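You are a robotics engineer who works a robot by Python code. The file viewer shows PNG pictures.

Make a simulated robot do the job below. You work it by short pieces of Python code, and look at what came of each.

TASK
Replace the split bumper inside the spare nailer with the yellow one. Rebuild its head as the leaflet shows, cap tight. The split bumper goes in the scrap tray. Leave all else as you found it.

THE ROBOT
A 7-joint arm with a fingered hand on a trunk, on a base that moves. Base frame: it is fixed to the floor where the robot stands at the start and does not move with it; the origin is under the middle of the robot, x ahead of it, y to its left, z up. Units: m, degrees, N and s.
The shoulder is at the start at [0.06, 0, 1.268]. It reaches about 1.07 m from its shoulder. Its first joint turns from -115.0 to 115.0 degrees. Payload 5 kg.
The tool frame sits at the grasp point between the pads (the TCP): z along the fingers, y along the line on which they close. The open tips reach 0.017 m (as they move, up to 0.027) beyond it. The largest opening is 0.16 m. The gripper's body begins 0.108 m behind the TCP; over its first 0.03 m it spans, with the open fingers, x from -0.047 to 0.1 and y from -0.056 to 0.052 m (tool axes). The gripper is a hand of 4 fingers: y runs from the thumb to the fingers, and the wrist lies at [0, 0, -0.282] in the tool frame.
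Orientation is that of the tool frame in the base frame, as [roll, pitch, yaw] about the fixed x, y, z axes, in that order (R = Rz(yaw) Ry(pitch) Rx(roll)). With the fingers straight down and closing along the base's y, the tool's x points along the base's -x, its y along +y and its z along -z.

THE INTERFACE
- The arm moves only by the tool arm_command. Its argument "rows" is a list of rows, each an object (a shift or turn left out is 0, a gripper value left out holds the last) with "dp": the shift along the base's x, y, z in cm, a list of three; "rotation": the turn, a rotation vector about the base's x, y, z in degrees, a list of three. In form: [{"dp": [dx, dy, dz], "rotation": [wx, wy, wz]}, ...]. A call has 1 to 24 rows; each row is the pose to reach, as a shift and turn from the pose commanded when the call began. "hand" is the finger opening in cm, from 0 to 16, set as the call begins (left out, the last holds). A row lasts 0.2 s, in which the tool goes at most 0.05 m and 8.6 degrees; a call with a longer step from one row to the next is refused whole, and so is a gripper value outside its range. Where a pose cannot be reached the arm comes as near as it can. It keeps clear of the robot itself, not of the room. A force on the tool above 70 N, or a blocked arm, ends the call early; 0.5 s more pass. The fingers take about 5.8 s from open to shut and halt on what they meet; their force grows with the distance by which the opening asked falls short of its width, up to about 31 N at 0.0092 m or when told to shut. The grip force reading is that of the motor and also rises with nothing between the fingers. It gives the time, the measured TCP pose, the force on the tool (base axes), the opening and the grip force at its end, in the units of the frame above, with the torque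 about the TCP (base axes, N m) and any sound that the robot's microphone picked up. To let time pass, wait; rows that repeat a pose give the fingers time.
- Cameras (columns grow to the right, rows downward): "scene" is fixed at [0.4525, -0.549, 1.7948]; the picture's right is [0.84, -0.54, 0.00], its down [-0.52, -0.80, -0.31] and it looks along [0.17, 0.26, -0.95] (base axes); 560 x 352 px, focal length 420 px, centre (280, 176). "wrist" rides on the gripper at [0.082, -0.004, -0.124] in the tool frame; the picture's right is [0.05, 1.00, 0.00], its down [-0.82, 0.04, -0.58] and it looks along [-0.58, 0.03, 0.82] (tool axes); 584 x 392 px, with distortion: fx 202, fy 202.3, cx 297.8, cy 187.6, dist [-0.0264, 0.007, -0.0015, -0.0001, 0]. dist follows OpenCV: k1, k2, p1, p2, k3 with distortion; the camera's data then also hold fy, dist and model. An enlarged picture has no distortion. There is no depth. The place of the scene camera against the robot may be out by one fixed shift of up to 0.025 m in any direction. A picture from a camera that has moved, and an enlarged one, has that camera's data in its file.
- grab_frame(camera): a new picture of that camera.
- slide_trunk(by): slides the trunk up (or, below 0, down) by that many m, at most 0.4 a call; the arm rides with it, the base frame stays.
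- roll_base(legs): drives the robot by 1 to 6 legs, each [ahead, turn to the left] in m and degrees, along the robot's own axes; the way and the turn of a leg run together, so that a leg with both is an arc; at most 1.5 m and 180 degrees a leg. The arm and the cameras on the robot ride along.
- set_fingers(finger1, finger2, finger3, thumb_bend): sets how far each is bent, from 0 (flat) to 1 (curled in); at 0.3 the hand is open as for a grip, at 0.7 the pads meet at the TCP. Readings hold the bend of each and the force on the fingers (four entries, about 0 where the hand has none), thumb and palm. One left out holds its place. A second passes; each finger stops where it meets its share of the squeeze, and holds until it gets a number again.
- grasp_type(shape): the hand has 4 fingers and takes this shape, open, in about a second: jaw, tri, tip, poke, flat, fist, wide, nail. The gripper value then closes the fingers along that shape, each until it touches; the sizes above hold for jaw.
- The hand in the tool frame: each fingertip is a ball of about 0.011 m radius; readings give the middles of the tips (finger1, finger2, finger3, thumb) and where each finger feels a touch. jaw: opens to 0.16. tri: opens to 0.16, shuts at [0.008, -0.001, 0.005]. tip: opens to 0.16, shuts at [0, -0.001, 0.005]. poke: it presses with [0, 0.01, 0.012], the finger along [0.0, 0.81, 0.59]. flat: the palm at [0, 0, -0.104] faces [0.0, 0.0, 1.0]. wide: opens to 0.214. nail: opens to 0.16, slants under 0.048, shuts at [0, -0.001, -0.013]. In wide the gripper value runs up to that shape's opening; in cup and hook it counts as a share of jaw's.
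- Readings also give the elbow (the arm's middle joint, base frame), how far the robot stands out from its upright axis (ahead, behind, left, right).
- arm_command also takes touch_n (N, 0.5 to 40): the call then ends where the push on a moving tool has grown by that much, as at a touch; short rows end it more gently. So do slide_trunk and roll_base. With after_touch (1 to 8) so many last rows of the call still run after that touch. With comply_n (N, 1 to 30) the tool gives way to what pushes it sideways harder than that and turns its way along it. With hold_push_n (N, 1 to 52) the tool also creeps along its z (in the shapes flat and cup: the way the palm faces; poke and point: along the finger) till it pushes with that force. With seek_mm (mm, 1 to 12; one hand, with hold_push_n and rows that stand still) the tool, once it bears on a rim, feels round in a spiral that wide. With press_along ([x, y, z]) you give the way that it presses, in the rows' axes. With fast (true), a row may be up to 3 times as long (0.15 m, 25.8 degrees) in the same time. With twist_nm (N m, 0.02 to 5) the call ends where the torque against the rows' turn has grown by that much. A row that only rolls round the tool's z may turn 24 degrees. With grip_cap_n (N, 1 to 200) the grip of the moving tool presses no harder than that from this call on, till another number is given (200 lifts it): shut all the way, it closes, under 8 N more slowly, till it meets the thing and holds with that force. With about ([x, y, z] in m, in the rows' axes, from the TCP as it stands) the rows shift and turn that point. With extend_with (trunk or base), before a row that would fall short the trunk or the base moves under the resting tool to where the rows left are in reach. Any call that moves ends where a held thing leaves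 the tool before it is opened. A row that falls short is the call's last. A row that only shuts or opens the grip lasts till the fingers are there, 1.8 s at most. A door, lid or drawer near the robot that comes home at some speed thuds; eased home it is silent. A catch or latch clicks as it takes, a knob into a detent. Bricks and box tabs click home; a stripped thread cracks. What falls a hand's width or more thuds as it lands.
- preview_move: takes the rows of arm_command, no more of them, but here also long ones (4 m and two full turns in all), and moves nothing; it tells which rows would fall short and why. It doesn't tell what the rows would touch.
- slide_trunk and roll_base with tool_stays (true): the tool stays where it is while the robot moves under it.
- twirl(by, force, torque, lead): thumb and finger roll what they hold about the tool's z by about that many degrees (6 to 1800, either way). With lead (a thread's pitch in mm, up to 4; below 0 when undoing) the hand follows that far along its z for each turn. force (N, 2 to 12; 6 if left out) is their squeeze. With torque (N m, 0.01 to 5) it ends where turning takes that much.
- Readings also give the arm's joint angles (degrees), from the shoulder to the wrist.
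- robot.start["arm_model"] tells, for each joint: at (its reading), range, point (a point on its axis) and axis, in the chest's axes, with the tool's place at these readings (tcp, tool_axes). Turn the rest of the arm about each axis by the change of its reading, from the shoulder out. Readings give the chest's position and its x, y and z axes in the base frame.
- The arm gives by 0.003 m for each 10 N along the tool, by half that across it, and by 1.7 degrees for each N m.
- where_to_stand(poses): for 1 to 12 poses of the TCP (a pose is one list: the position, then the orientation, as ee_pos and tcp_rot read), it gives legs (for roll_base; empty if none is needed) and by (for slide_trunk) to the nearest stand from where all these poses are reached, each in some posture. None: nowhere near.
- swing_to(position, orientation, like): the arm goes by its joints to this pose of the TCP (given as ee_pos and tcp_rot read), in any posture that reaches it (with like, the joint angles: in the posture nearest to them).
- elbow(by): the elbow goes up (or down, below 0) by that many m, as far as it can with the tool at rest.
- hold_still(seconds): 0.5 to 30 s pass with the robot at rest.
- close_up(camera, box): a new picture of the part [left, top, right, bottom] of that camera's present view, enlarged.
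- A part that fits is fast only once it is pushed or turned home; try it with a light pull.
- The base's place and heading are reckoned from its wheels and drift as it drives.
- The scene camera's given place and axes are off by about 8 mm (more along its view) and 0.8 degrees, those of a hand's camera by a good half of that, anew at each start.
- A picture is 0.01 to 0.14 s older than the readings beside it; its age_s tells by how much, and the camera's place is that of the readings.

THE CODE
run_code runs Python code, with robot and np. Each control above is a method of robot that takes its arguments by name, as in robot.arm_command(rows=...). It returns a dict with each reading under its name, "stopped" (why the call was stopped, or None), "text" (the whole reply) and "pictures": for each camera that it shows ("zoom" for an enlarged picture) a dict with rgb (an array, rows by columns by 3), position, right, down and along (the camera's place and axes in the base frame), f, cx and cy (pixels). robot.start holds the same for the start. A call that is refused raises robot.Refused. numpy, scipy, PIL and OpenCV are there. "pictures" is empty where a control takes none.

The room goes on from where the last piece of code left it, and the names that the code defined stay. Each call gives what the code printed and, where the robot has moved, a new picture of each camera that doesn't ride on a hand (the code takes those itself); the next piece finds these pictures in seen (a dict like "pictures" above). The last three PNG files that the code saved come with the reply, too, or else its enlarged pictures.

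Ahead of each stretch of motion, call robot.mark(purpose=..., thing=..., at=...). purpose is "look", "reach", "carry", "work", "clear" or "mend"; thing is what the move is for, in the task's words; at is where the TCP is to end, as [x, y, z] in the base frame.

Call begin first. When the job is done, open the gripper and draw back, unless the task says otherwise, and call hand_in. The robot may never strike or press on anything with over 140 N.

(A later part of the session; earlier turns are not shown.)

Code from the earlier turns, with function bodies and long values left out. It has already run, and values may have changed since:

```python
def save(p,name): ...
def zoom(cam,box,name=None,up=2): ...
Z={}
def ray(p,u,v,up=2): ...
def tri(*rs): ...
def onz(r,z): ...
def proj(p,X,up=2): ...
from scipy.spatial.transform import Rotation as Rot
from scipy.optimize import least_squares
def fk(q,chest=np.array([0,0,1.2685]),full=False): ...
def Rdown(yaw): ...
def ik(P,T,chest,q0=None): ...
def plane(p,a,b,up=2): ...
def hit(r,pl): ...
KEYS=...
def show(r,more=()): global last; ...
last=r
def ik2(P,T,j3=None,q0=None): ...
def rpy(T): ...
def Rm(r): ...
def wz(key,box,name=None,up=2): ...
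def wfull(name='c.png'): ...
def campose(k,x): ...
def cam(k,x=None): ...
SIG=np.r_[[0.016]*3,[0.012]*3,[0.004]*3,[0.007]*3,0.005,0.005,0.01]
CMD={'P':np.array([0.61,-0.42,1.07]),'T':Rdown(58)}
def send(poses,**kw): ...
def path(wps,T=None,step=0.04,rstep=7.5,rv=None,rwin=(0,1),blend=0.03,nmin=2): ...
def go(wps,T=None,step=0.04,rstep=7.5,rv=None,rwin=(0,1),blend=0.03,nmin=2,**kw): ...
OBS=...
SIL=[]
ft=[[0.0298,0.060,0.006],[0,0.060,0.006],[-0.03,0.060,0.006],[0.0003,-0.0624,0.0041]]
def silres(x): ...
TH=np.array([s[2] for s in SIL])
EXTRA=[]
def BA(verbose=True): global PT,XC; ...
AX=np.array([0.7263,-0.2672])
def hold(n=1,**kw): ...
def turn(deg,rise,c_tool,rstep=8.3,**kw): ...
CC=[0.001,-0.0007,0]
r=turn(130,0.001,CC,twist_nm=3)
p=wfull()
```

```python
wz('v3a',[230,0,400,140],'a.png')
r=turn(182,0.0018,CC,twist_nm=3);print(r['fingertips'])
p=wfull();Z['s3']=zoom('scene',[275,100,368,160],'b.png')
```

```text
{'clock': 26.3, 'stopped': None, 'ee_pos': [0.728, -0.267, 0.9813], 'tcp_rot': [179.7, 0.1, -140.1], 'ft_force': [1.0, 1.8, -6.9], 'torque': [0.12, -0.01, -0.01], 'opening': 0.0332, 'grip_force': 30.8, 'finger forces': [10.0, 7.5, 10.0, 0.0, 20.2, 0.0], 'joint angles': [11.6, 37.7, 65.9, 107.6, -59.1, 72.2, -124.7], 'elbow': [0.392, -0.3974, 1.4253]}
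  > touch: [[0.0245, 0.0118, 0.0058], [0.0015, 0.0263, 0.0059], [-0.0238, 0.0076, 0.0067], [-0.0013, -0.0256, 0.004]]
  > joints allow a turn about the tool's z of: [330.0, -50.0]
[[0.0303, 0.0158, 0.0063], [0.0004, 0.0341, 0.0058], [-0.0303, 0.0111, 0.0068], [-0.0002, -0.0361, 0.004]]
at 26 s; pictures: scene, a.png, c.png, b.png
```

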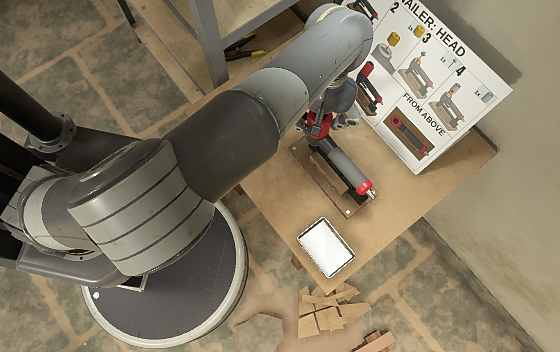

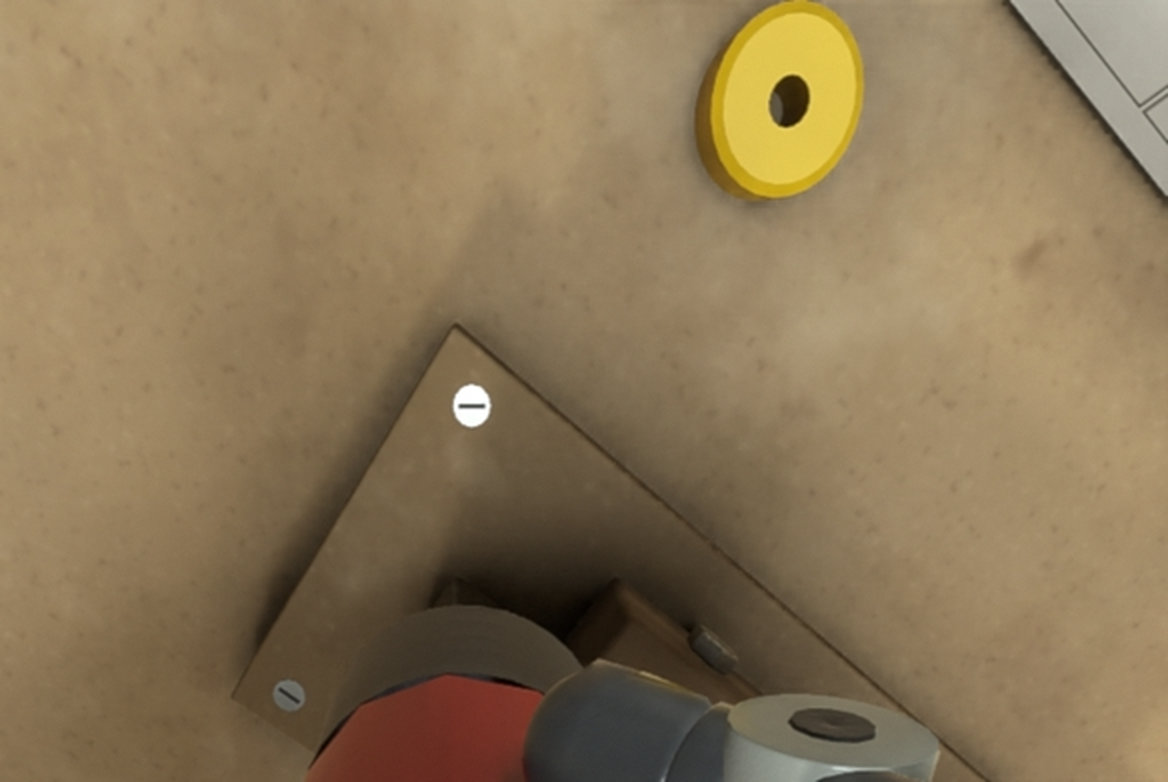

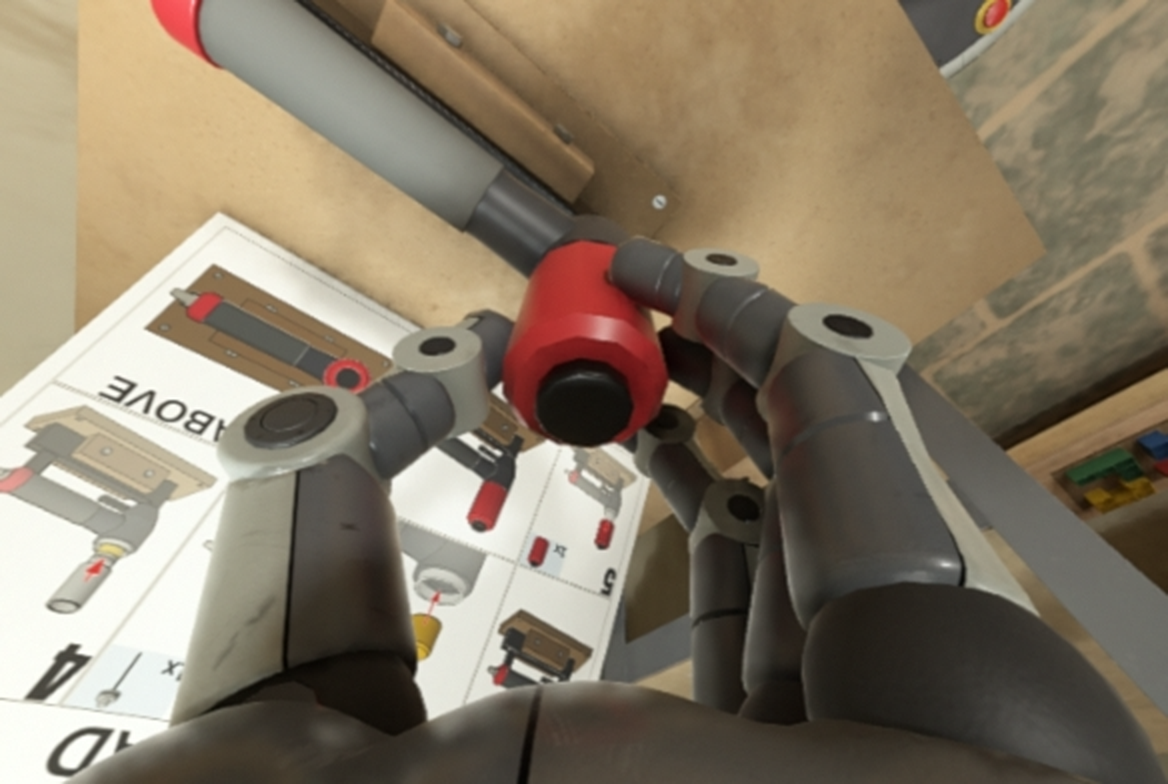

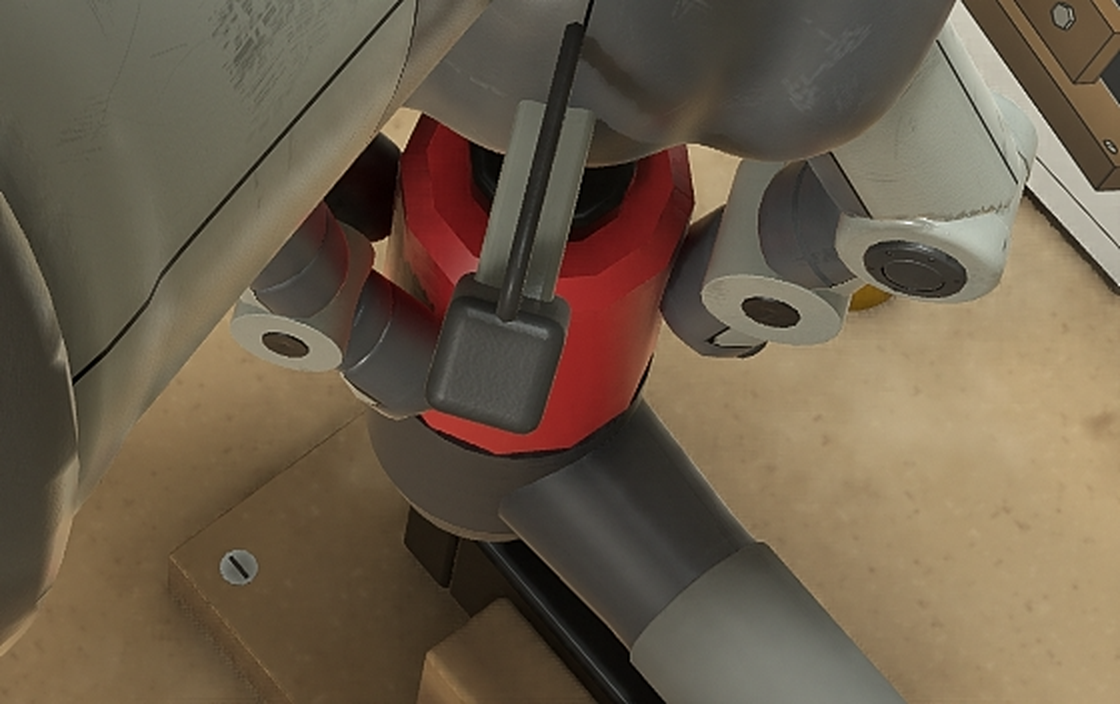

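```python
wz('v4a',[230,40,400,160],'a.png')
r=turn(42,0.0,CC,twist_nm=3);print(r['fingertips'])
Z['s3']=zoom('scene',[275,100,368,160],'b.png')
```

```text
{'clock': 28.1, 'stopped': None, 'ee_pos': [0.7284, -0.2667, 0.981], 'tcp_rot': [-180.0, 0.2, -98.1], 'ft_force': [0.4, 2.3, -5.9], 'torque': [0.06, 0.15, -0.04], 'opening': 0.0328, 'grip_force': 31.2, 'finger forces': [12.1, 9.2, 11.9, 0.0, 26.7, 0.1], 'joint angles': [13.7, 41.1, 70.3, 107.7, -64.5, 75.2, -164.6], 'elbow': [0.3927, -0.4193, 1.4107]}
  > touch: [[0.0239, 0.0111, 0.006], [0.0008, 0.0258, 0.0062], [-0.0226, 0.0082, 0.0066], [-0.0009, -0.0255, 0.0039]]
  > joints allow a turn about the tool's z of: [360.0, -10.0]
[[0.0303, 0.0158, 0.0063], [-0.0003, 0.0323, 0.0053], [-0.0303, 0.0111, 0.0068], [-0.0004, -0.035, 0.0035]]
at 28 s; pictures: scene, a.png, b.png
```

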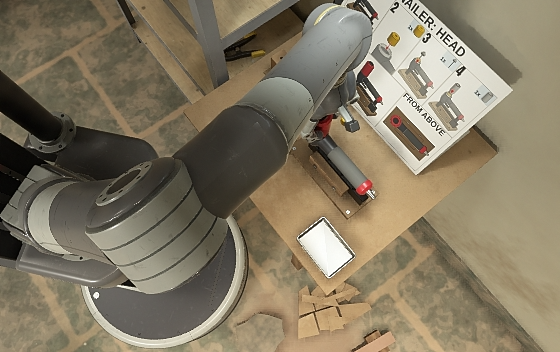

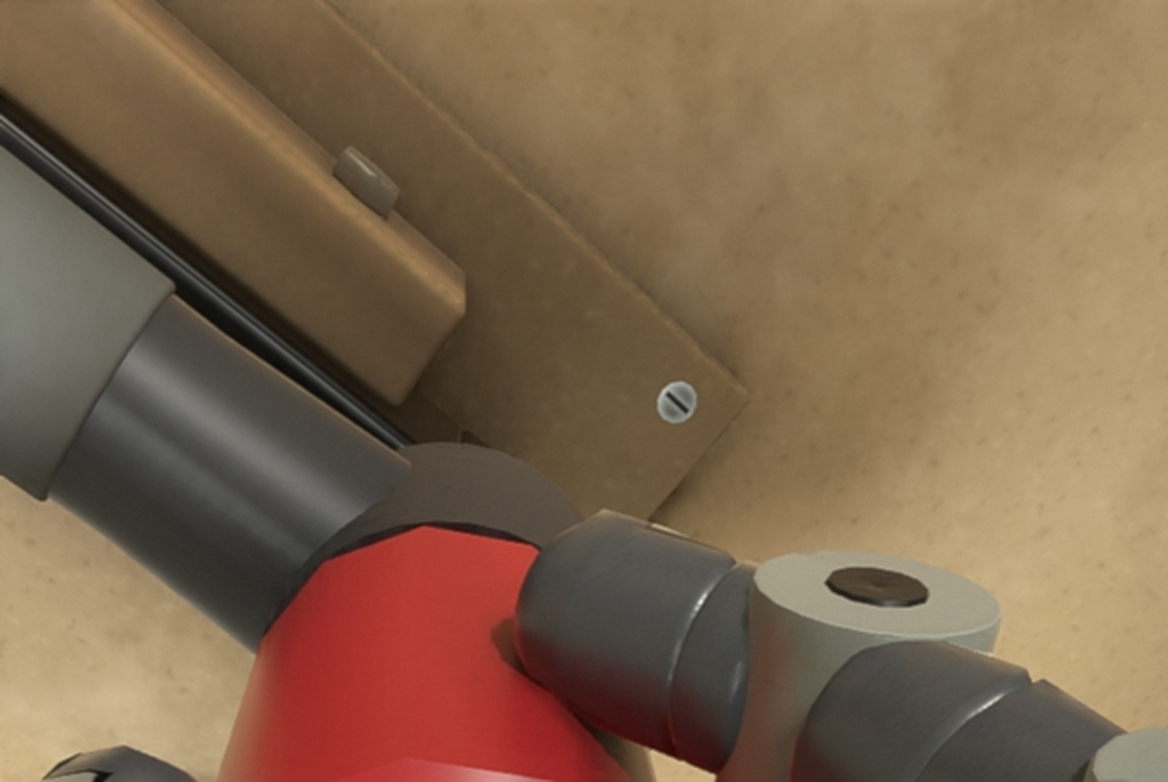

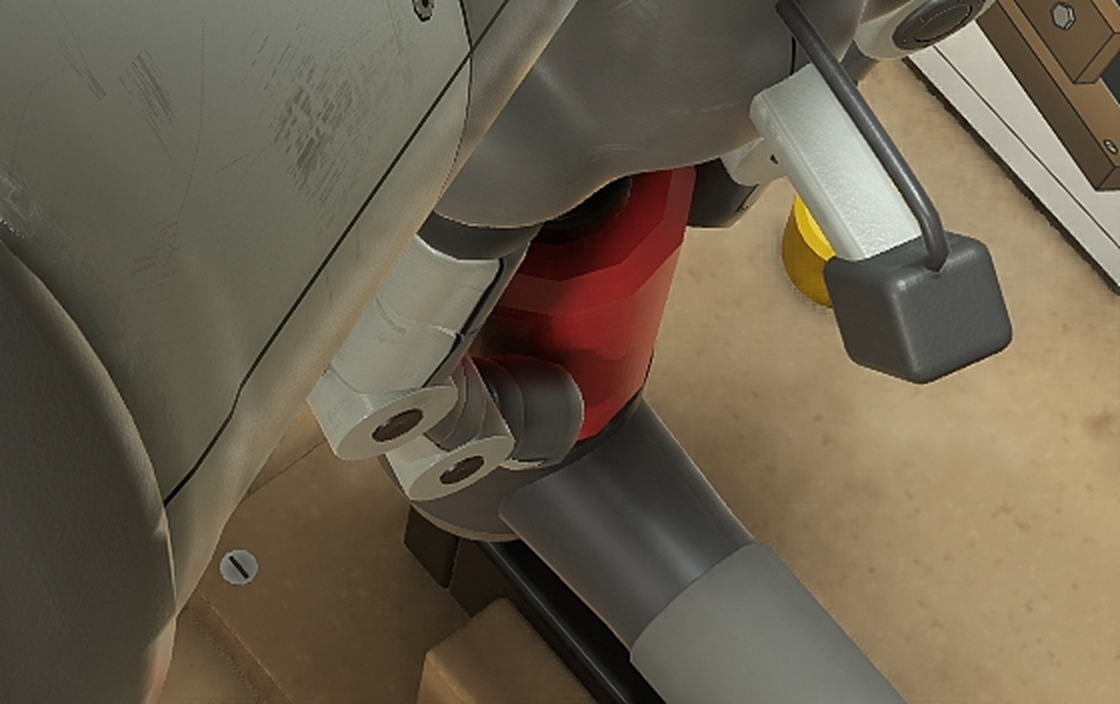

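```python
OBS+=[('v3a','yel',789,101),('v3a','scrL',289,695),('v3a','bc',233,696),('v4a','scrL',677,402),('v4a','bc',749,399),('s3','scrL',238.5,567)]
BA()
def roll(deg,rstep=22,**kw):
    for n in range(2,25):
        w=np.minimum(1,np.minimum(np.arange(n)+1,n-np.arange(n))/2.0);u=np.cumsum(w)/w.sum()
        if np.diff(np.r_[0,u]).max()*abs(deg)<=rstep:break
    return send([(CMD['P'].copy(),Rot.from_euler('z',deg*a,degrees=True).as_matrix()@CMD['T']) for a in u],**kw)
print(CMD)
r=send([(np.array([0.7268,-0.2676,0.9815]),CMD['T'])],hand=7.2)
r=roll(-340)
p=wfull()
```

```text
cam [-0.0122  0.0002  0.0091 -0.0102  0.0013  0.0036 -0.0012  0.0037  0.0026  0.0019 -0.0094 -0.0079 -0.0035  0.0001  0.0049 -0.0007 -0.0009] 
sd [0.0022 0.0017 0.0018 0.0019 0.0023 0.0014 0.0004 0.0006 0.0006 0.0019 0.0018 0.0011 0.0017 0.0037 0.0054 0.0004 0.0004] rms 0.44
bc [ 0.6739 -0.2323  0.8142] [0.0002 0.0002 0.0012]
cap [ 0.727  -0.2674  1.0079] [0.0004 0.0005 0.001 ]
cv+x [ 0.7533 -0.2659  0.9984] [0.0005 0.0008 0.0017]
cv+y [ 0.7245 -0.2409  0.9974] [0.0004 0.0006 0.0013]
cv-x [ 0.7001 -0.2707  0.9976] [0.0004 0.0005 0.0011]
hole [ 0.7778 -0.04    0.8779] [0.0004 0.0009 0.0016]
sc1 [ 0.7594 -0.0631  0.879 ] [0.0004 0.0009 0.0016]
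sc2 [ 0.7993 -0.0585  0.878 ] [0.0005 0.0009 0.0016]
sc3 [ 0.7559 -0.0229  0.8787] [0.0004 0.0009 0.0016]
sc4 [ 0.7957 -0.0188  0.8785] [0.0005 0.001  0.0016]
scrL [ 0.6846 -0.2432  0.8154] [0.0002 0.0002 0.0011]
scrR [ 0.7031 -0.4504  0.8151] [0.0006 0.0004 0.0021]
sp1 [ 0.7464 -0.0779  0.8008] [0.0004 0.0009 0.0019]
sp2 [ 0.7404 -0.0082  0.8003] [0.0004 0.001  0.0019]
sscr [ 0.7806 -0.0683  0.8018] [0.0005 0.001  0.0019]
tr1 [ 0.6441 -0.4297  0.8255] [0.0005 0.0004 0.002 ]
yel [ 0.8448 -0.2481  0.8217] [0.0004 0.0003 0.0015]
worst [(('v2b', 'sp1'), -1.1), (('v2a', 'cv-x'), -1.1), (('v1a', 'sp1'), 1.0), (('v4a', 'bc'), 1.0)]
{'P': array([ 0.72681066, -0.26773613,  0.9828    ]), 'T': array([[-0.1391731 , -0.99026807,  0.        ],
       [-0.99026807,  0.1391731 ,  0.        ],
       [ 0.        ,  0.        , -1.        ]])}
{'clock': 28.7, 'stopped': None, 'ee_pos': [0.7279, -0.2681, 0.9824], 'tcp_rot': [-179.9, 0.1, -98.0], 'ft_force': [0.2, 2.8, -2.4], 'torque': [0.03, -0.04, 0.01], 'opening': 0.0368, 'grip_force': 0.1, 'finger forces': [1.7, 0.2, 3.9, 0.1, 0.5, 0.1], 'joint angles': [13.7, 41.0, 70.4, 107.7, -64.5, 75.1, -164.5], 'elbow': [0.3896, -0.4187, 1.4119]}
  > touch: [[0.0233, 0.0142, 0.0066], -, [-0.0218, 0.0094, 0.0072], [-0.0022, -0.0264, 0.0036]]
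  > joints allow a turn about the tool's z of: [360.0, -10.0]
{'clock': 33.3, 'stopped': None, 'ee_pos': [0.7268, -0.2669, 0.9807], 'tcp_rot': [-179.8, 0.1, -78.1], 'ft_force': [-0.9, 0.5, -0.4], 'torque': [0.05, 0.02, 0.0], 'opening': 0.0726, 'grip_force': 0.2, 'finger forces': [0.0, 0.0, 0.1, 0.0, 0.0, 0.0], 'joint angles': [-27.9, 20.9, 12.9, 108.0, -21.9, 60.4, 150.4], 'elbow': [0.3917, -0.2551, 1.4764]}
  > joints allow a turn about the tool's z of: [30.0, -350.0]
at 33 s; pictures: scene, c.png
```

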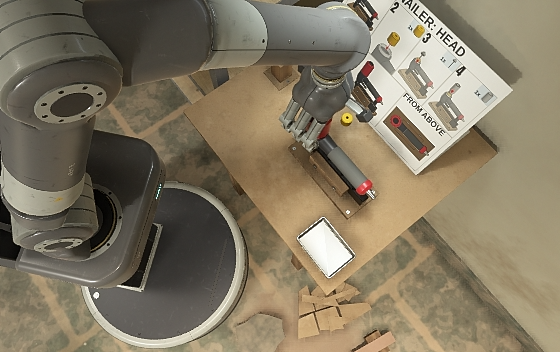

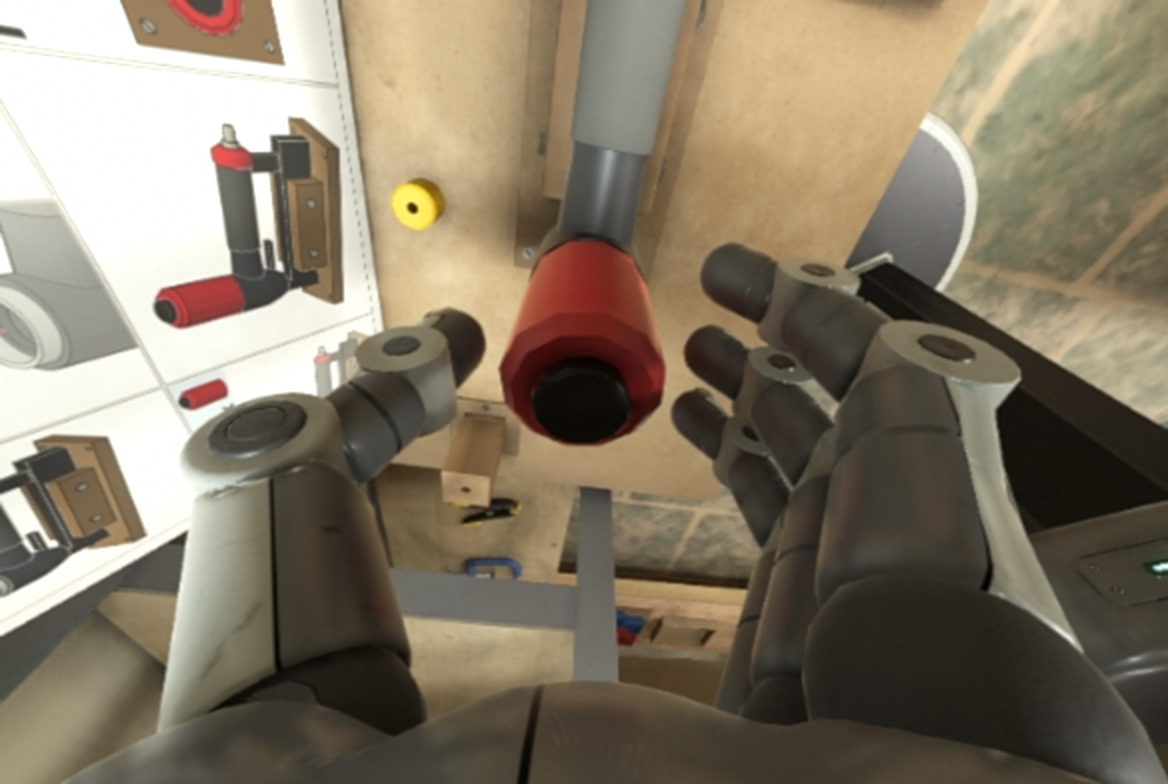

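```python
wz('v5a',[180,85,345,230],'a.png');wz('v5b',[195,190,295,265],'b.png')
r=hold(1,hand=0);print(r['fingertips'])
CC=[0,0,0]
r=turn(130,0.002,CC,twist_nm=3);print(r['fingertips'])
Z['s4']=zoom('scene',[275,100,368,160],'c.png')
```

```text
{'clock': 37.0, 'stopped': None, 'ee_pos': [0.7259, -0.2682, 0.9805], 'tcp_rot': [180.0, 0.1, -78.1], 'ft_force': [0.0, -2.4, -0.8], 'torque': [-0.07, 0.13, -0.03], 'opening': 0.0341, 'grip_force': 30.8, 'finger forces': [11.9, 7.1, 7.9, 0.0, 24.7, 0.0], 'joint angles': [-28.0, 21.1, 12.9, 107.8, -22.1, 60.6, 150.3], 'elbow': [0.3915, -0.2568, 1.4754]}
  > mean force: [-0.54, -0.67, 0.08]
  > touch: [[0.023, 0.0105, 0.0069], [0.0004, 0.0247, 0.0048], [-0.0236, 0.0086, 0.0061], [-0.0002, -0.0264, 0.0043]]
  > joints allow a turn about the tool's z of: [30.0, -350.0]
[[0.0302, 0.0145, 0.007], [0.0005, 0.033, 0.0047], [-0.0298, 0.0136, 0.005], [0.0009, -0.0354, 0.0037]]
{'clock': 40.9, 'stopped': None, 'ee_pos': [0.7269, -0.2689, 0.9819], 'tcp_rot': [179.8, -0.2, 52.2], 'ft_force': [1.0, -1.9, -2.8], 'torque': [-0.18, -0.17, -0.05], 'opening': 0.0334, 'grip_force': 30.5, 'finger forces': [12.9, 8.8, 11.5, 0.1, 26.1, 0.1], 'joint angles': [-8.5, 24.3, 36.6, 107.9, -34.6, 62.3, 29.3], 'elbow': [0.3896, -0.3073, 1.4676]}
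  > touch: [[0.0236, 0.0103, 0.0064], [-0.0003, 0.0248, 0.0063], [-0.0237, 0.0091, 0.0054], [-0.0005, -0.0263, 0.0048]]
  > joints allow a turn about the tool's z of: [160.0, -220.0]
[[0.0302, 0.0145, 0.007], [0.0005, 0.0333, 0.0056], [-0.0303, 0.0138, 0.0056], [0.0, -0.0344, 0.0041]]
at 41 s; pictures: scene, a.png, b.png, c.png
```

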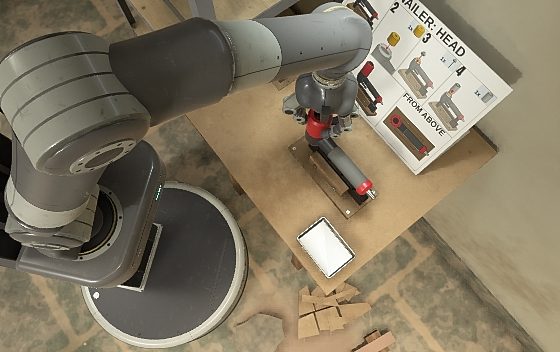

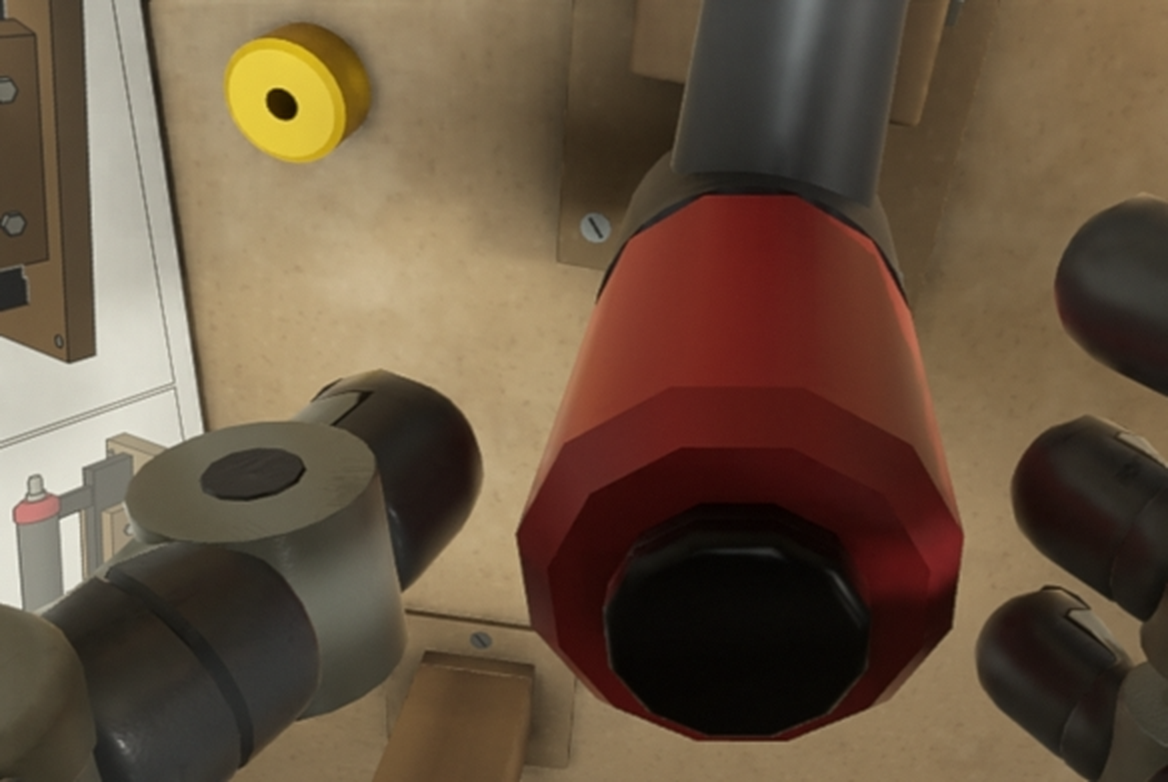

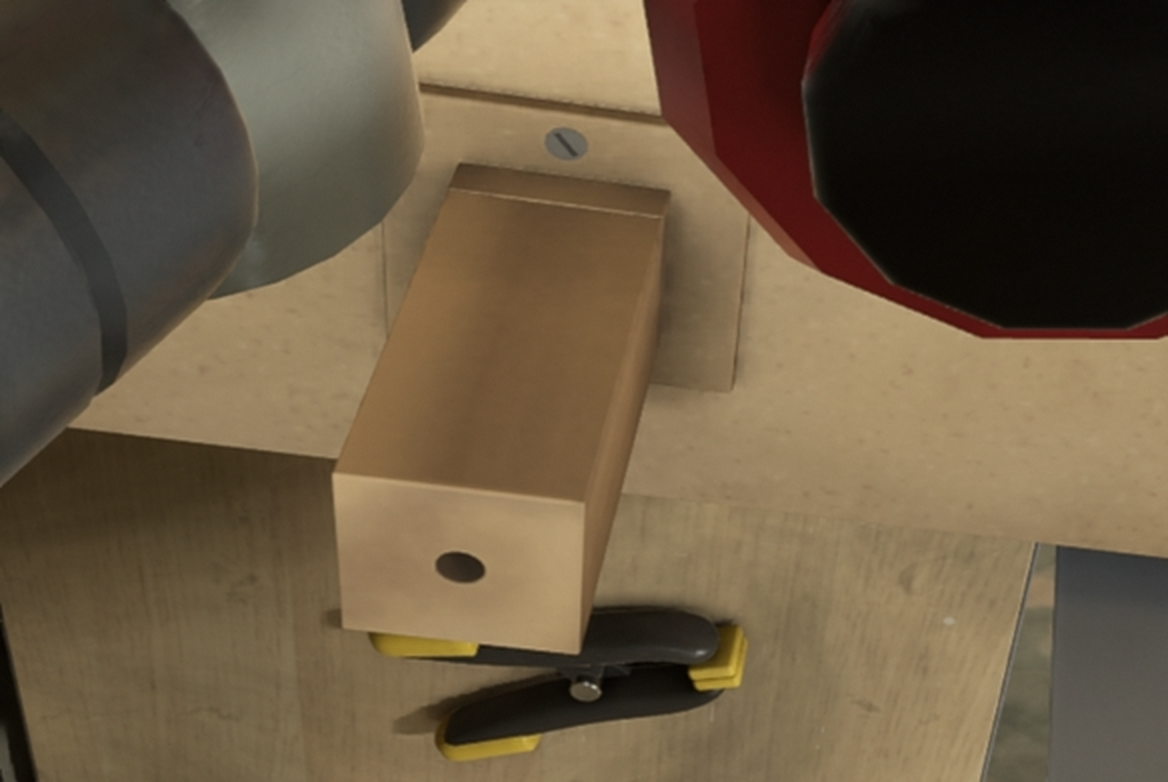

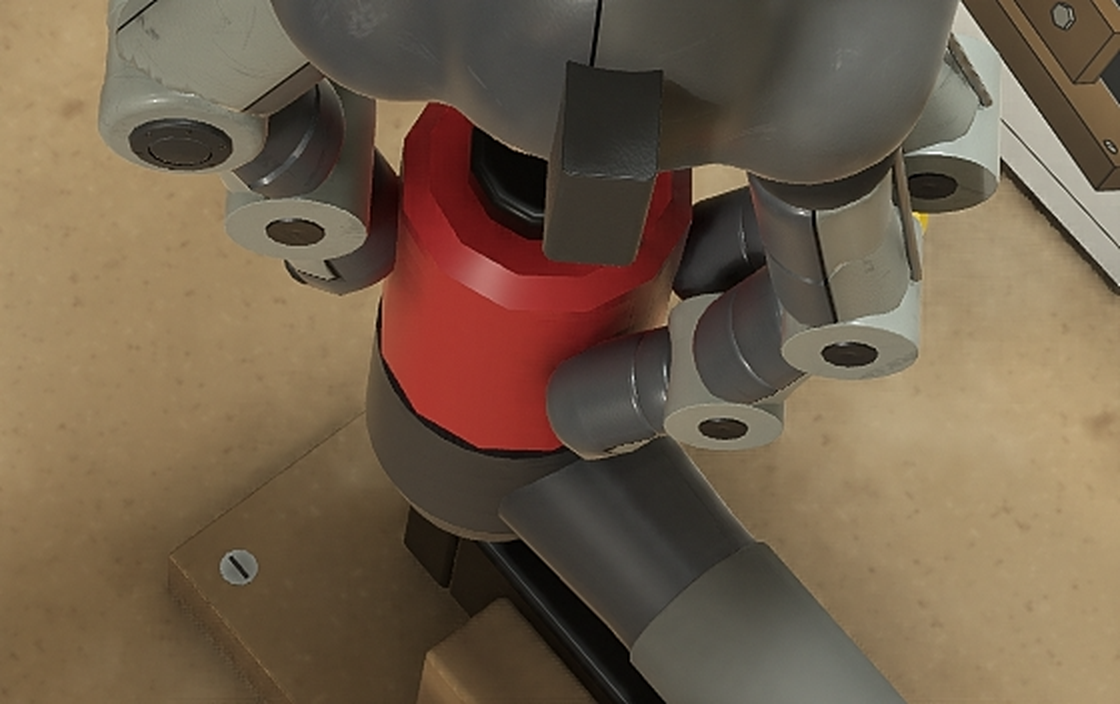

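```python
r=turn(90,0.0025,CC,twist_nm=3);print(r['fingertips'])
Z['s4']=zoom('scene',[275,100,368,160],'c.png');p=wfull('b.png')
```

```text
{'clock': 43.7, 'stopped': None, 'ee_pos': [0.728, -0.2685, 0.9822], 'tcp_rot': [179.9, 0.1, 142.4], 'ft_force': [3.9, -2.6, -7.4], 'torque': [0.11, -0.1, -0.09], 'opening': 0.0332, 'grip_force': 31.2, 'finger forces': [12.4, 8.4, 11.5, 0.1, 26.8, 0.0], 'joint angles': [4.4, 30.3, 54.3, 107.8, -47.6, 66.7, -52.7], 'elbow': [0.3852, -0.3542, 1.446]}
  > touch: [[0.0242, 0.0097, 0.0068], [-0.0003, 0.0256, 0.0065], [-0.0241, 0.0093, 0.0059], [0.0002, -0.0261, 0.0036]]
  > joints allow a turn about the tool's z of: [250.0, -130.0]
[[0.0297, 0.0124, 0.008], [0.0005, 0.0333, 0.0056], [-0.0303, 0.0133, 0.0063], [-0.0003, -0.0367, 0.004]]
at 44 s; pictures: scene, c.png, b.png
```

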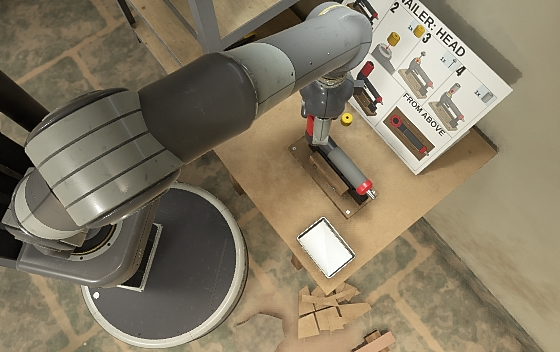

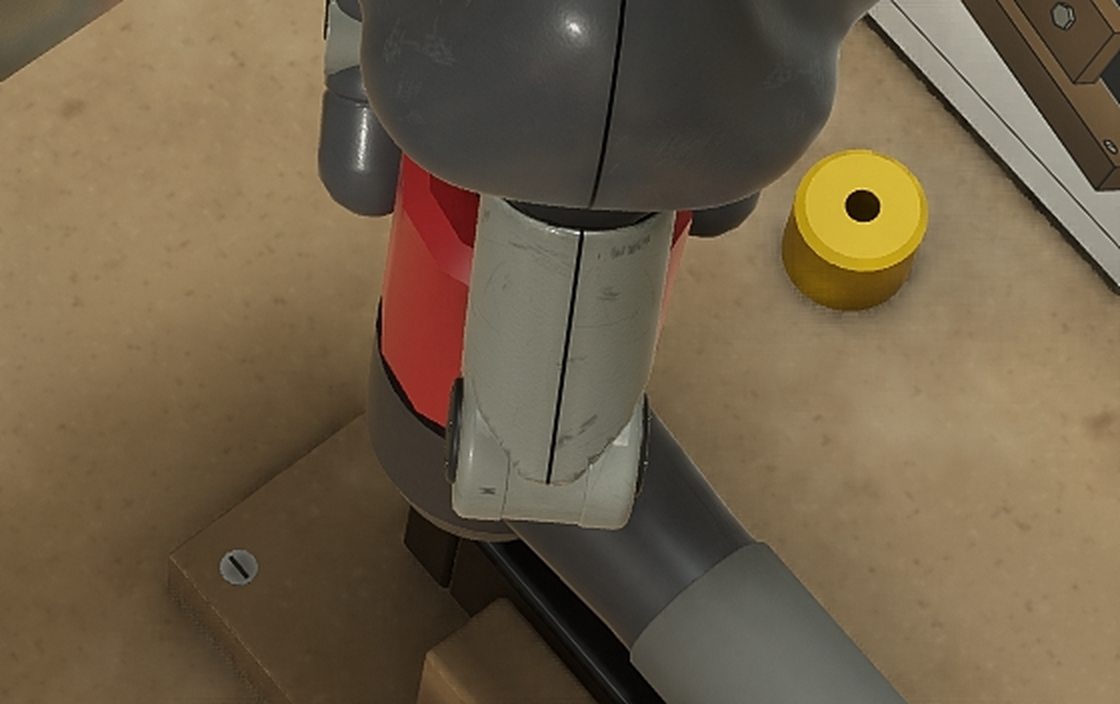

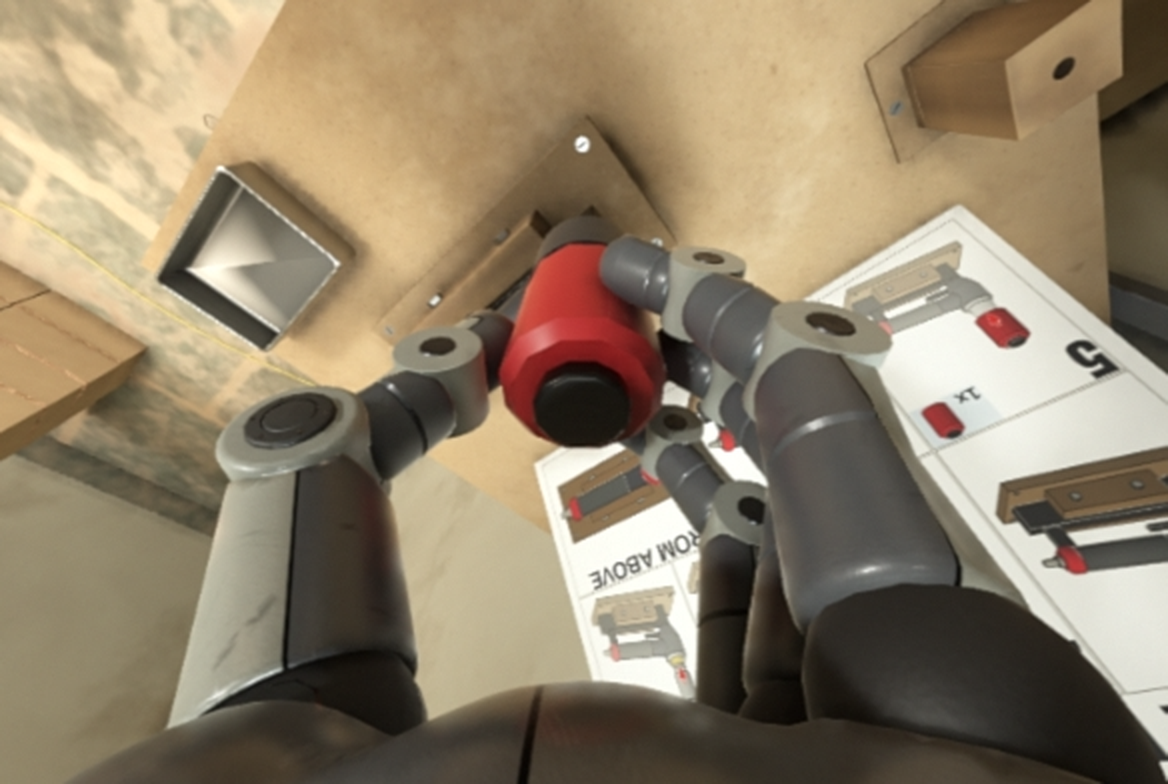

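```python
wz('v6a',[420,0,570,100],'a.png');wz('v6b',[170,45,350,180],'b.png')
r=turn(120,0.0005,CC,twist_nm=3);print(r['fingertips'])
Z['s4']=zoom('scene',[275,100,368,160],'c.png')
```

```text
{'clock': 47.5, 'stopped': None, 'ee_pos': [0.7267, -0.2683, 0.9831], 'tcp_rot': [179.7, 0.0, -97.9], 'ft_force': [-3.3, 0.4, -5.6], 'torque': [-0.03, 0.05, -0.02], 'opening': 0.033, 'grip_force': 31.3, 'finger forces': [14.3, 9.4, 11.1, 0.0, 26.5, 0.1], 'joint angles': [13.9, 41.7, 71.0, 107.5, -65.5, 76.4, -164.6], 'elbow': [0.3919, -0.4229, 1.4096]}
  > touch: [[0.0241, 0.0101, 0.0065], [0.0, 0.0254, 0.0049], [-0.0234, 0.0088, 0.006], [-0.0003, -0.0263, 0.0035]]
  > joints allow a turn about the tool's z of: [360.0, -10.0]
[[0.0297, 0.0124, 0.008], [0.0002, 0.033, 0.0049], [-0.0303, 0.0133, 0.0063], [-0.0003, -0.0367, 0.004]]
at 47 s; pictures: scene, a.png, b.png, c.png
```

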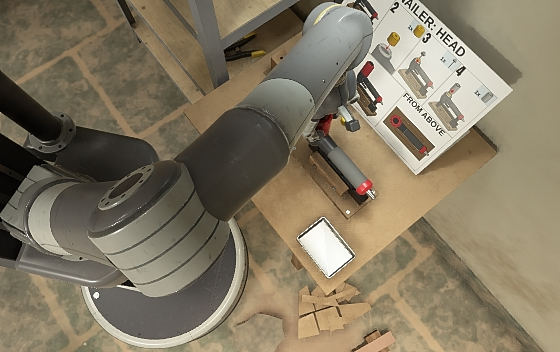

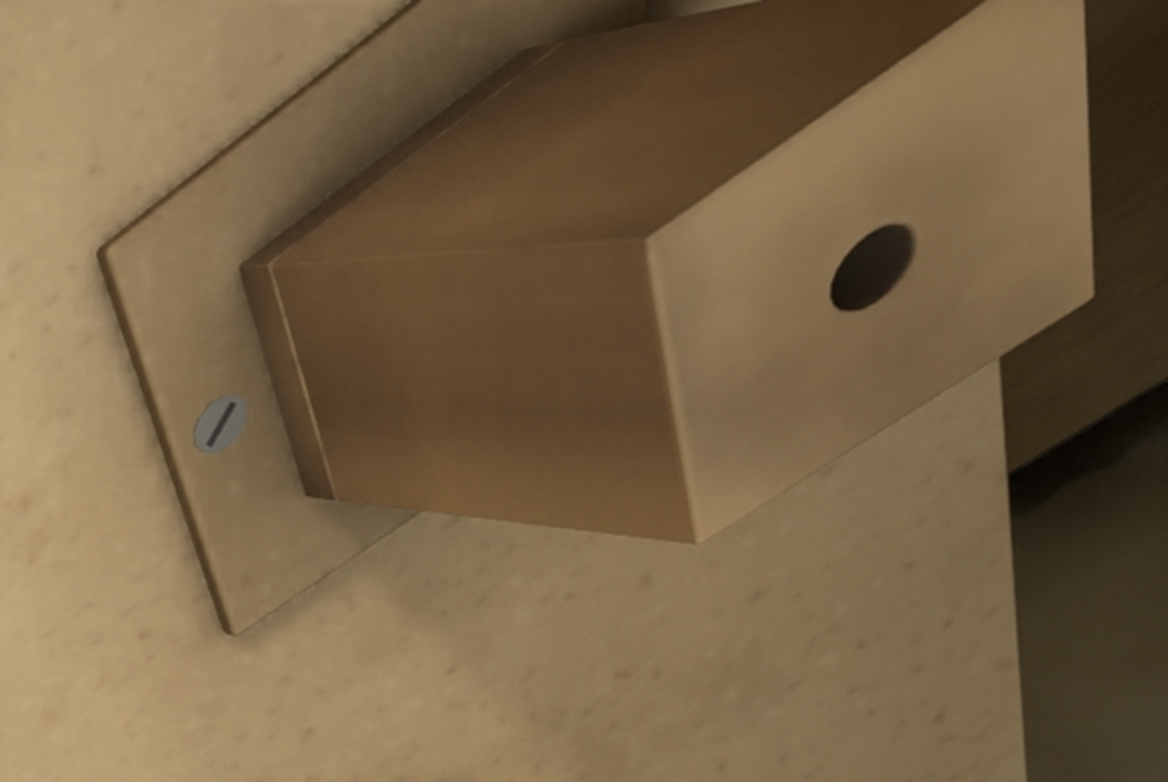

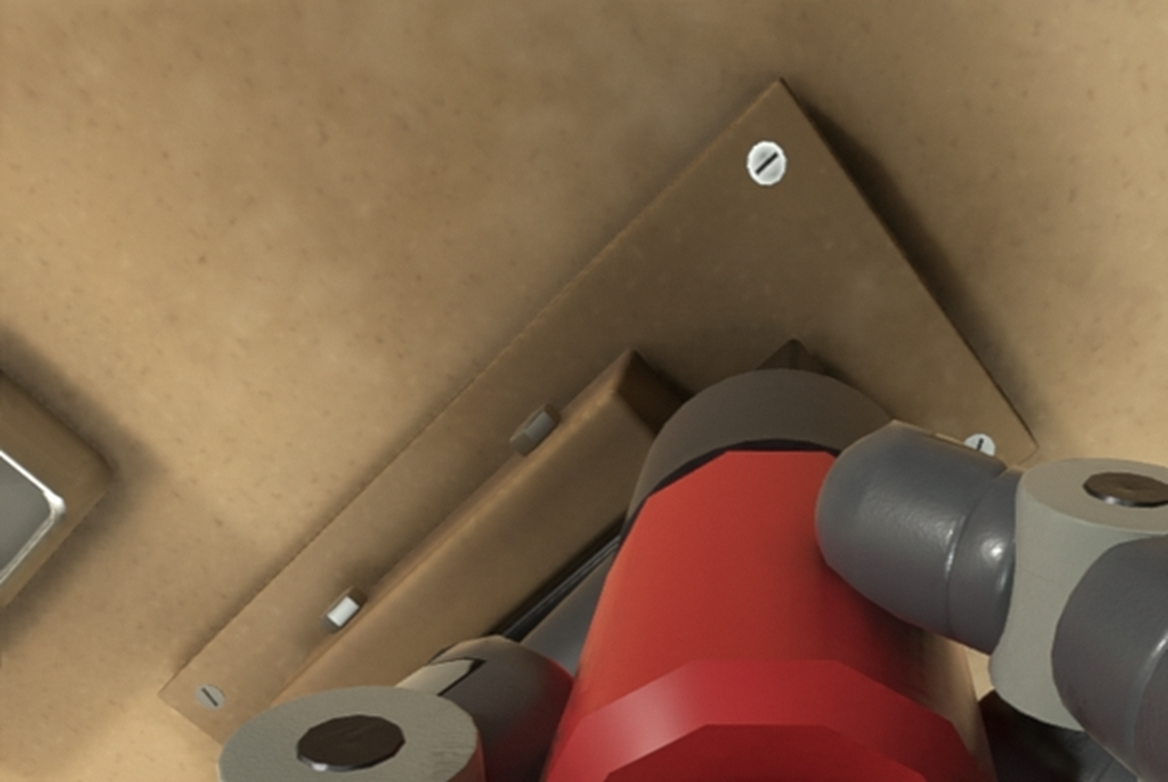

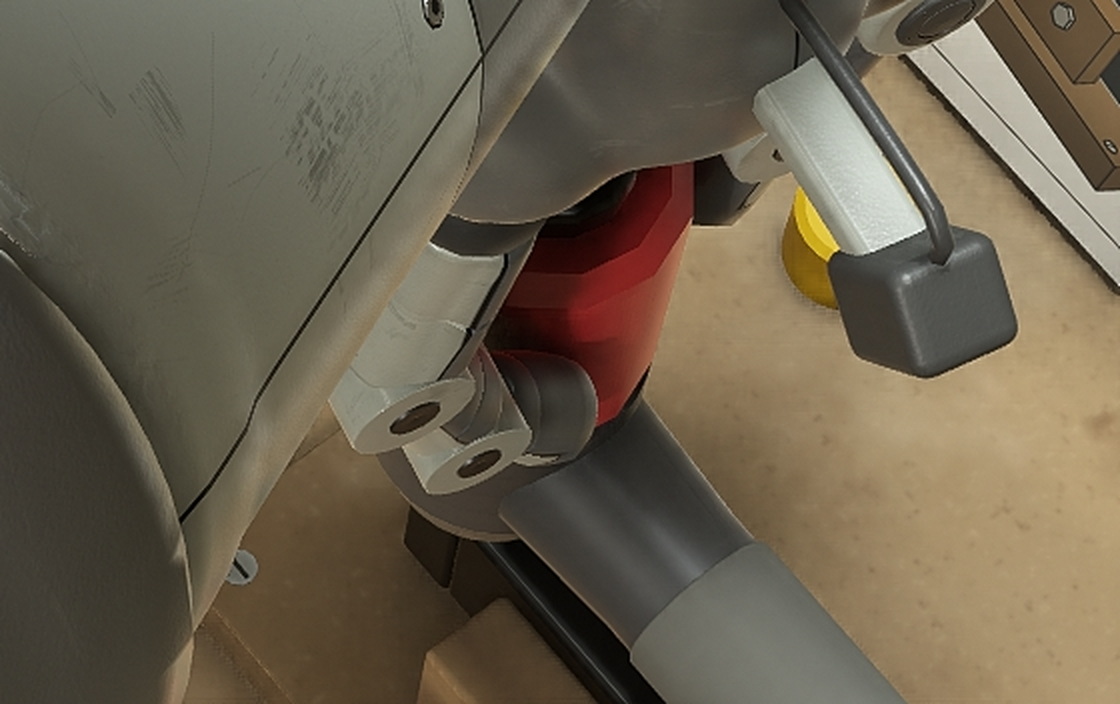

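```python
OBS+=[('v6a','hole',873,267),('v6a','sscr',220,424),('v6a','sc1',647,238),('v6a','sc2',697,544),('v6a','sc4',1094,295),('v6a','sp1',104,252),('v6b','scrL',766.5,162.5),('v6b','scrR',209,696),('v6b','bc',780,78),
('v5a','yel',282,104),('v5b','hole',460.5,567),('v5b','sscr',566,144),('v5b','sc1',585,501),('v5b','sc2',333,473),('v5b','sc3',580,654),('v5b','sc4',343,628),('v5a','scrB',595,228),('v3a','scrB',471.5,406)]
keep=dict(CMD)
r=go([CMD['P']+[0,0,0.006]],step=0.001,touch_n=6)
```

```text
{'clock': 48.7, 'stopped': "stopped in row 4: the force on the tool changed by as much as was asked; the commanded pose now lies on the row's line, as far along as the tool got", 'ee_pos': [0.7265, -0.2683, 0.9829], 'tcp_rot': [179.8, 0.0, -97.9], 'ft_force': [-1.4, -0.6, -0.4], 'torque': [-0.03, 0.05, -0.05], 'opening': 0.0333, 'grip_force': 31.3, 'finger forces': [14.2, 9.4, 11.2, 0.1, 27.8, 0.0], 'joint angles': [13.9, 41.7, 71.0, 107.6, -65.5, 76.1, -164.4], 'elbow': [0.3919, -0.4229, 1.4096]}
  > touch: [[0.0244, 0.0101, 0.007], [0.0001, 0.0247, 0.0051], [-0.0236, 0.0091, 0.0061], [0.0001, -0.026, 0.004]]
  > joints allow a turn about the tool's z of: [360.0, -10.0]
at 49 s; pictures: scene
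```

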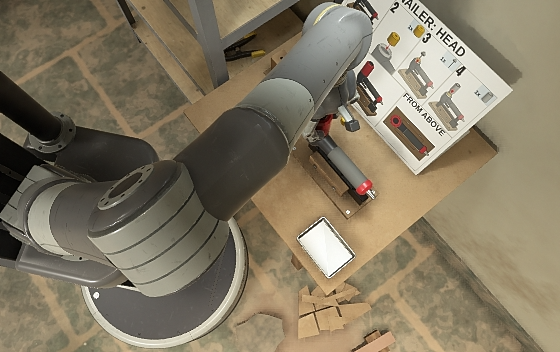

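```python
CMD['P']=np.array([keep['P'][0],keep['P'][1],0.9832]);CMD['T']=keep['T']
import re
def send(poses,**kw):
    rows=[];prev=np.zeros(3);P0=CMD['P'].copy();T0=CMD['T'].copy()
    for P,T in poses:
        rv=Rot.from_matrix(T@T0.T).as_rotvec(degrees=True);n=np.linalg.norm(rv)
        if n>1e-6:
            alt=rv*(n-360)/n
            if np.linalg.norm(alt-prev)<np.linalg.norm(rv-prev):rv=alt
        prev=rv
        rows.append({'dp':((np.array(P)-P0)*100).round(4).tolist(),'rotation':rv.round(4).tolist()})
    r=robot.arm_command(rows=rows,**kw)
    Pm=np.array(r['ee_pos']);m=re.search(r'row (\d+)',r['stopped'] or '')
    if m and "row's line" in r['stopped']:
        i=int(m.group(1));al=[(P0,T0)]+list(poses);(Pa,Ta),(Pb,Tb)=al[i-1],al[i]
        d=np.r_[np.array(Pb)-Pa,0.1*Rot.from_matrix(Tb@Ta.T).as_rotvec()];e=np.r_[Pm-Pa,0.1*Rot.from_matrix(Rm(r)@Ta.T).as_rotvec()]
        t=e@d/max(d@d,1e-12);CMD['P']=Pa+t*d[:3];CMD['T']=Rot.from_rotvec(t*d[3:]*10).as_matrix()@Ta
    elif r['stopped'] or 'comply_n' in kw or 'seek_mm' in kw:
        CMD['P']=Pm;CMD['T']=Rm(r) if 'seek_mm' not in kw else poses[-1][1]
    elif 'hold_push_n' in kw:
        CMD['T']=poses[-1][1];a=np.array(kw.get('press_along',CMD['T'][:,2]),float);P=np.array(poses[-1][0],float);CMD['P']=P+a*((Pm-P)@a)
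    else:
        CMD['P']=np.array(poses[-1][0],float);CMD['T']=poses[-1][1]
    show(r)
    for l in r['text'].split('\n'):
        if not any(l.startswith(k) for k in KEYS+['shape','bend','trunk','robot x','stands','chest']):print('  >',l)
    print('  cmd',CMD['P'].round(4),'yaw',round(yaw(),1))
    return r
def yaw(): return np.degrees(np.arctan2(-CMD['T'][1,0],-CMD['T'][0,0]))%360
r=hold(1,hand=7.0)
assert r['opening']>0.058
r=roll(-340)
r=hold(1,hand=0)
r=turn(130,0.0035,CC,twist_nm=3)
Z['s4']=zoom('scene',[275,100,368,160],'c.png')
```

```text
{'clock': 50.2, 'stopped': None, 'ee_pos': [0.7269, -0.2679, 0.983], 'tcp_rot': [179.9, 0.0, -97.9], 'ft_force': [-0.6, 0.6, -0.2], 'torque': [0.03, 0.0, 0.03], 'opening': 0.0715, 'grip_force': 0.2, 'finger forces': [0.1, 0.0, 0.0, 0.0, 0.0, 0.0], 'joint angles': [14.0, 41.6, 71.1, 107.6, -65.4, 76.1, -164.5], 'elbow': [0.3919, -0.4229, 1.4096]}
  > mean force: [-0.52, -0.17, -0.87]
  > fingertips: [[0.0309, 0.0456, 0.0059], [0.0, 0.0462, 0.0063], [-0.0299, 0.0463, 0.0059], [0.0, -0.0479, 0.0034]]
  > joints allow a turn about the tool's z of: [360.0, -10.0]
  cmd [ 0.7268 -0.2676  0.9832] yaw 82.0
{'clock': 54.0, 'stopped': None, 'ee_pos': [0.7274, -0.2679, 0.9827], 'tcp_rot': [179.8, 0.2, -78.1], 'ft_force': [0.8, 0.1, -1.0], 'torque': [0.02, -0.03, -0.01], 'opening': 0.0707, 'grip_force': 0.0, 'finger forces': [0.0, 0.0, 0.0, 0.0, 0.1, 0.0], 'joint angles': [-28.5, 21.1, 12.2, 107.4, -21.7, 61.1, 149.7], 'elbow': [0.3938, -0.2571, 1.4755]}
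  > fingertips: [[0.0309, 0.0456, 0.0059], [0.0, 0.0462, 0.0063], [-0.0299, 0.0463, 0.0059], [0.0, -0.0479, 0.0034]]
  > joints allow a turn about the tool's z of: [30.0, -350.0]
  cmd [ 0.7268 -0.2676  0.9832] yaw 102.0
{'clock': 57.0, 'stopped': None, 'ee_pos': [0.7257, -0.2687, 0.9817], 'tcp_rot': [179.9, 0.3, -77.9], 'ft_force': [0.4, 0.0, -0.2], 'torque': [-0.02, 0.0, 0.0], 'opening': 0.0372, 'grip_force': 21.5, 'finger forces': [6.5, 7.6, 7.0, 0.0, 18.4, 0.1], 'joint angles': [-28.5, 21.0, 12.2, 107.6, -21.7, 60.9, 149.6], 'elbow': [0.3927, -0.2541, 1.4764]}
  > mean force: [-0.12, -0.12, 0.0]
  > fingertips: [[0.0295, 0.0174, 0.0066], [-0.0001, 0.0339, 0.0064], [-0.0301, 0.0136, 0.0047], [0.001, -0.0362, 0.0042]]
  > touch: [[0.0232, 0.0128, 0.0057], [0.0002, 0.0264, 0.0058], [-0.0224, 0.0121, 0.0048], [0.0018, -0.027, 0.0041]]
  > joints allow a turn about the tool's z of: [30.0, -350.0]
  cmd [ 0.7268 -0.2676  0.9832] yaw 102.0
{'clock': 60.8, 'stopped': None, 'ee_pos': [0.7276, -0.2698, 0.9837], 'tcp_rot': [179.7, 0.3, 52.5], 'ft_force': [-3.1, -1.4, -5.3], 'torque': [-0.06, -0.05, -0.03], 'opening': 0.0349, 'grip_force': 30.8, 'finger forces': [11.0, 10.5, 13.7, 0.0, 27.1, 0.0], 'joint angles': [-8.2, 24.4, 37.3, 107.7, -35.6, 62.9, 29.7], 'elbow': [0.3907, -0.3073, 1.4684]}
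  > fingertips: [[0.0296, 0.016, 0.0059], [-0.0001, 0.0339, 0.0064], [-0.0303, 0.0132, 0.006], [-0.0003, -0.035, 0.0044]]
  > touch: [[0.0233, 0.0136, 0.006], [-0.0013, 0.026, 0.0055], [-0.023, 0.0104, 0.0062], [0.0023, -0.0276, 0.0043]]
  > joints allow a turn about the tool's z of: [160.0, -220.0]
  cmd [ 0.7268 -0.2676  0.9867] yaw 232.0
at 61 s; pictures: scene, c.png
```

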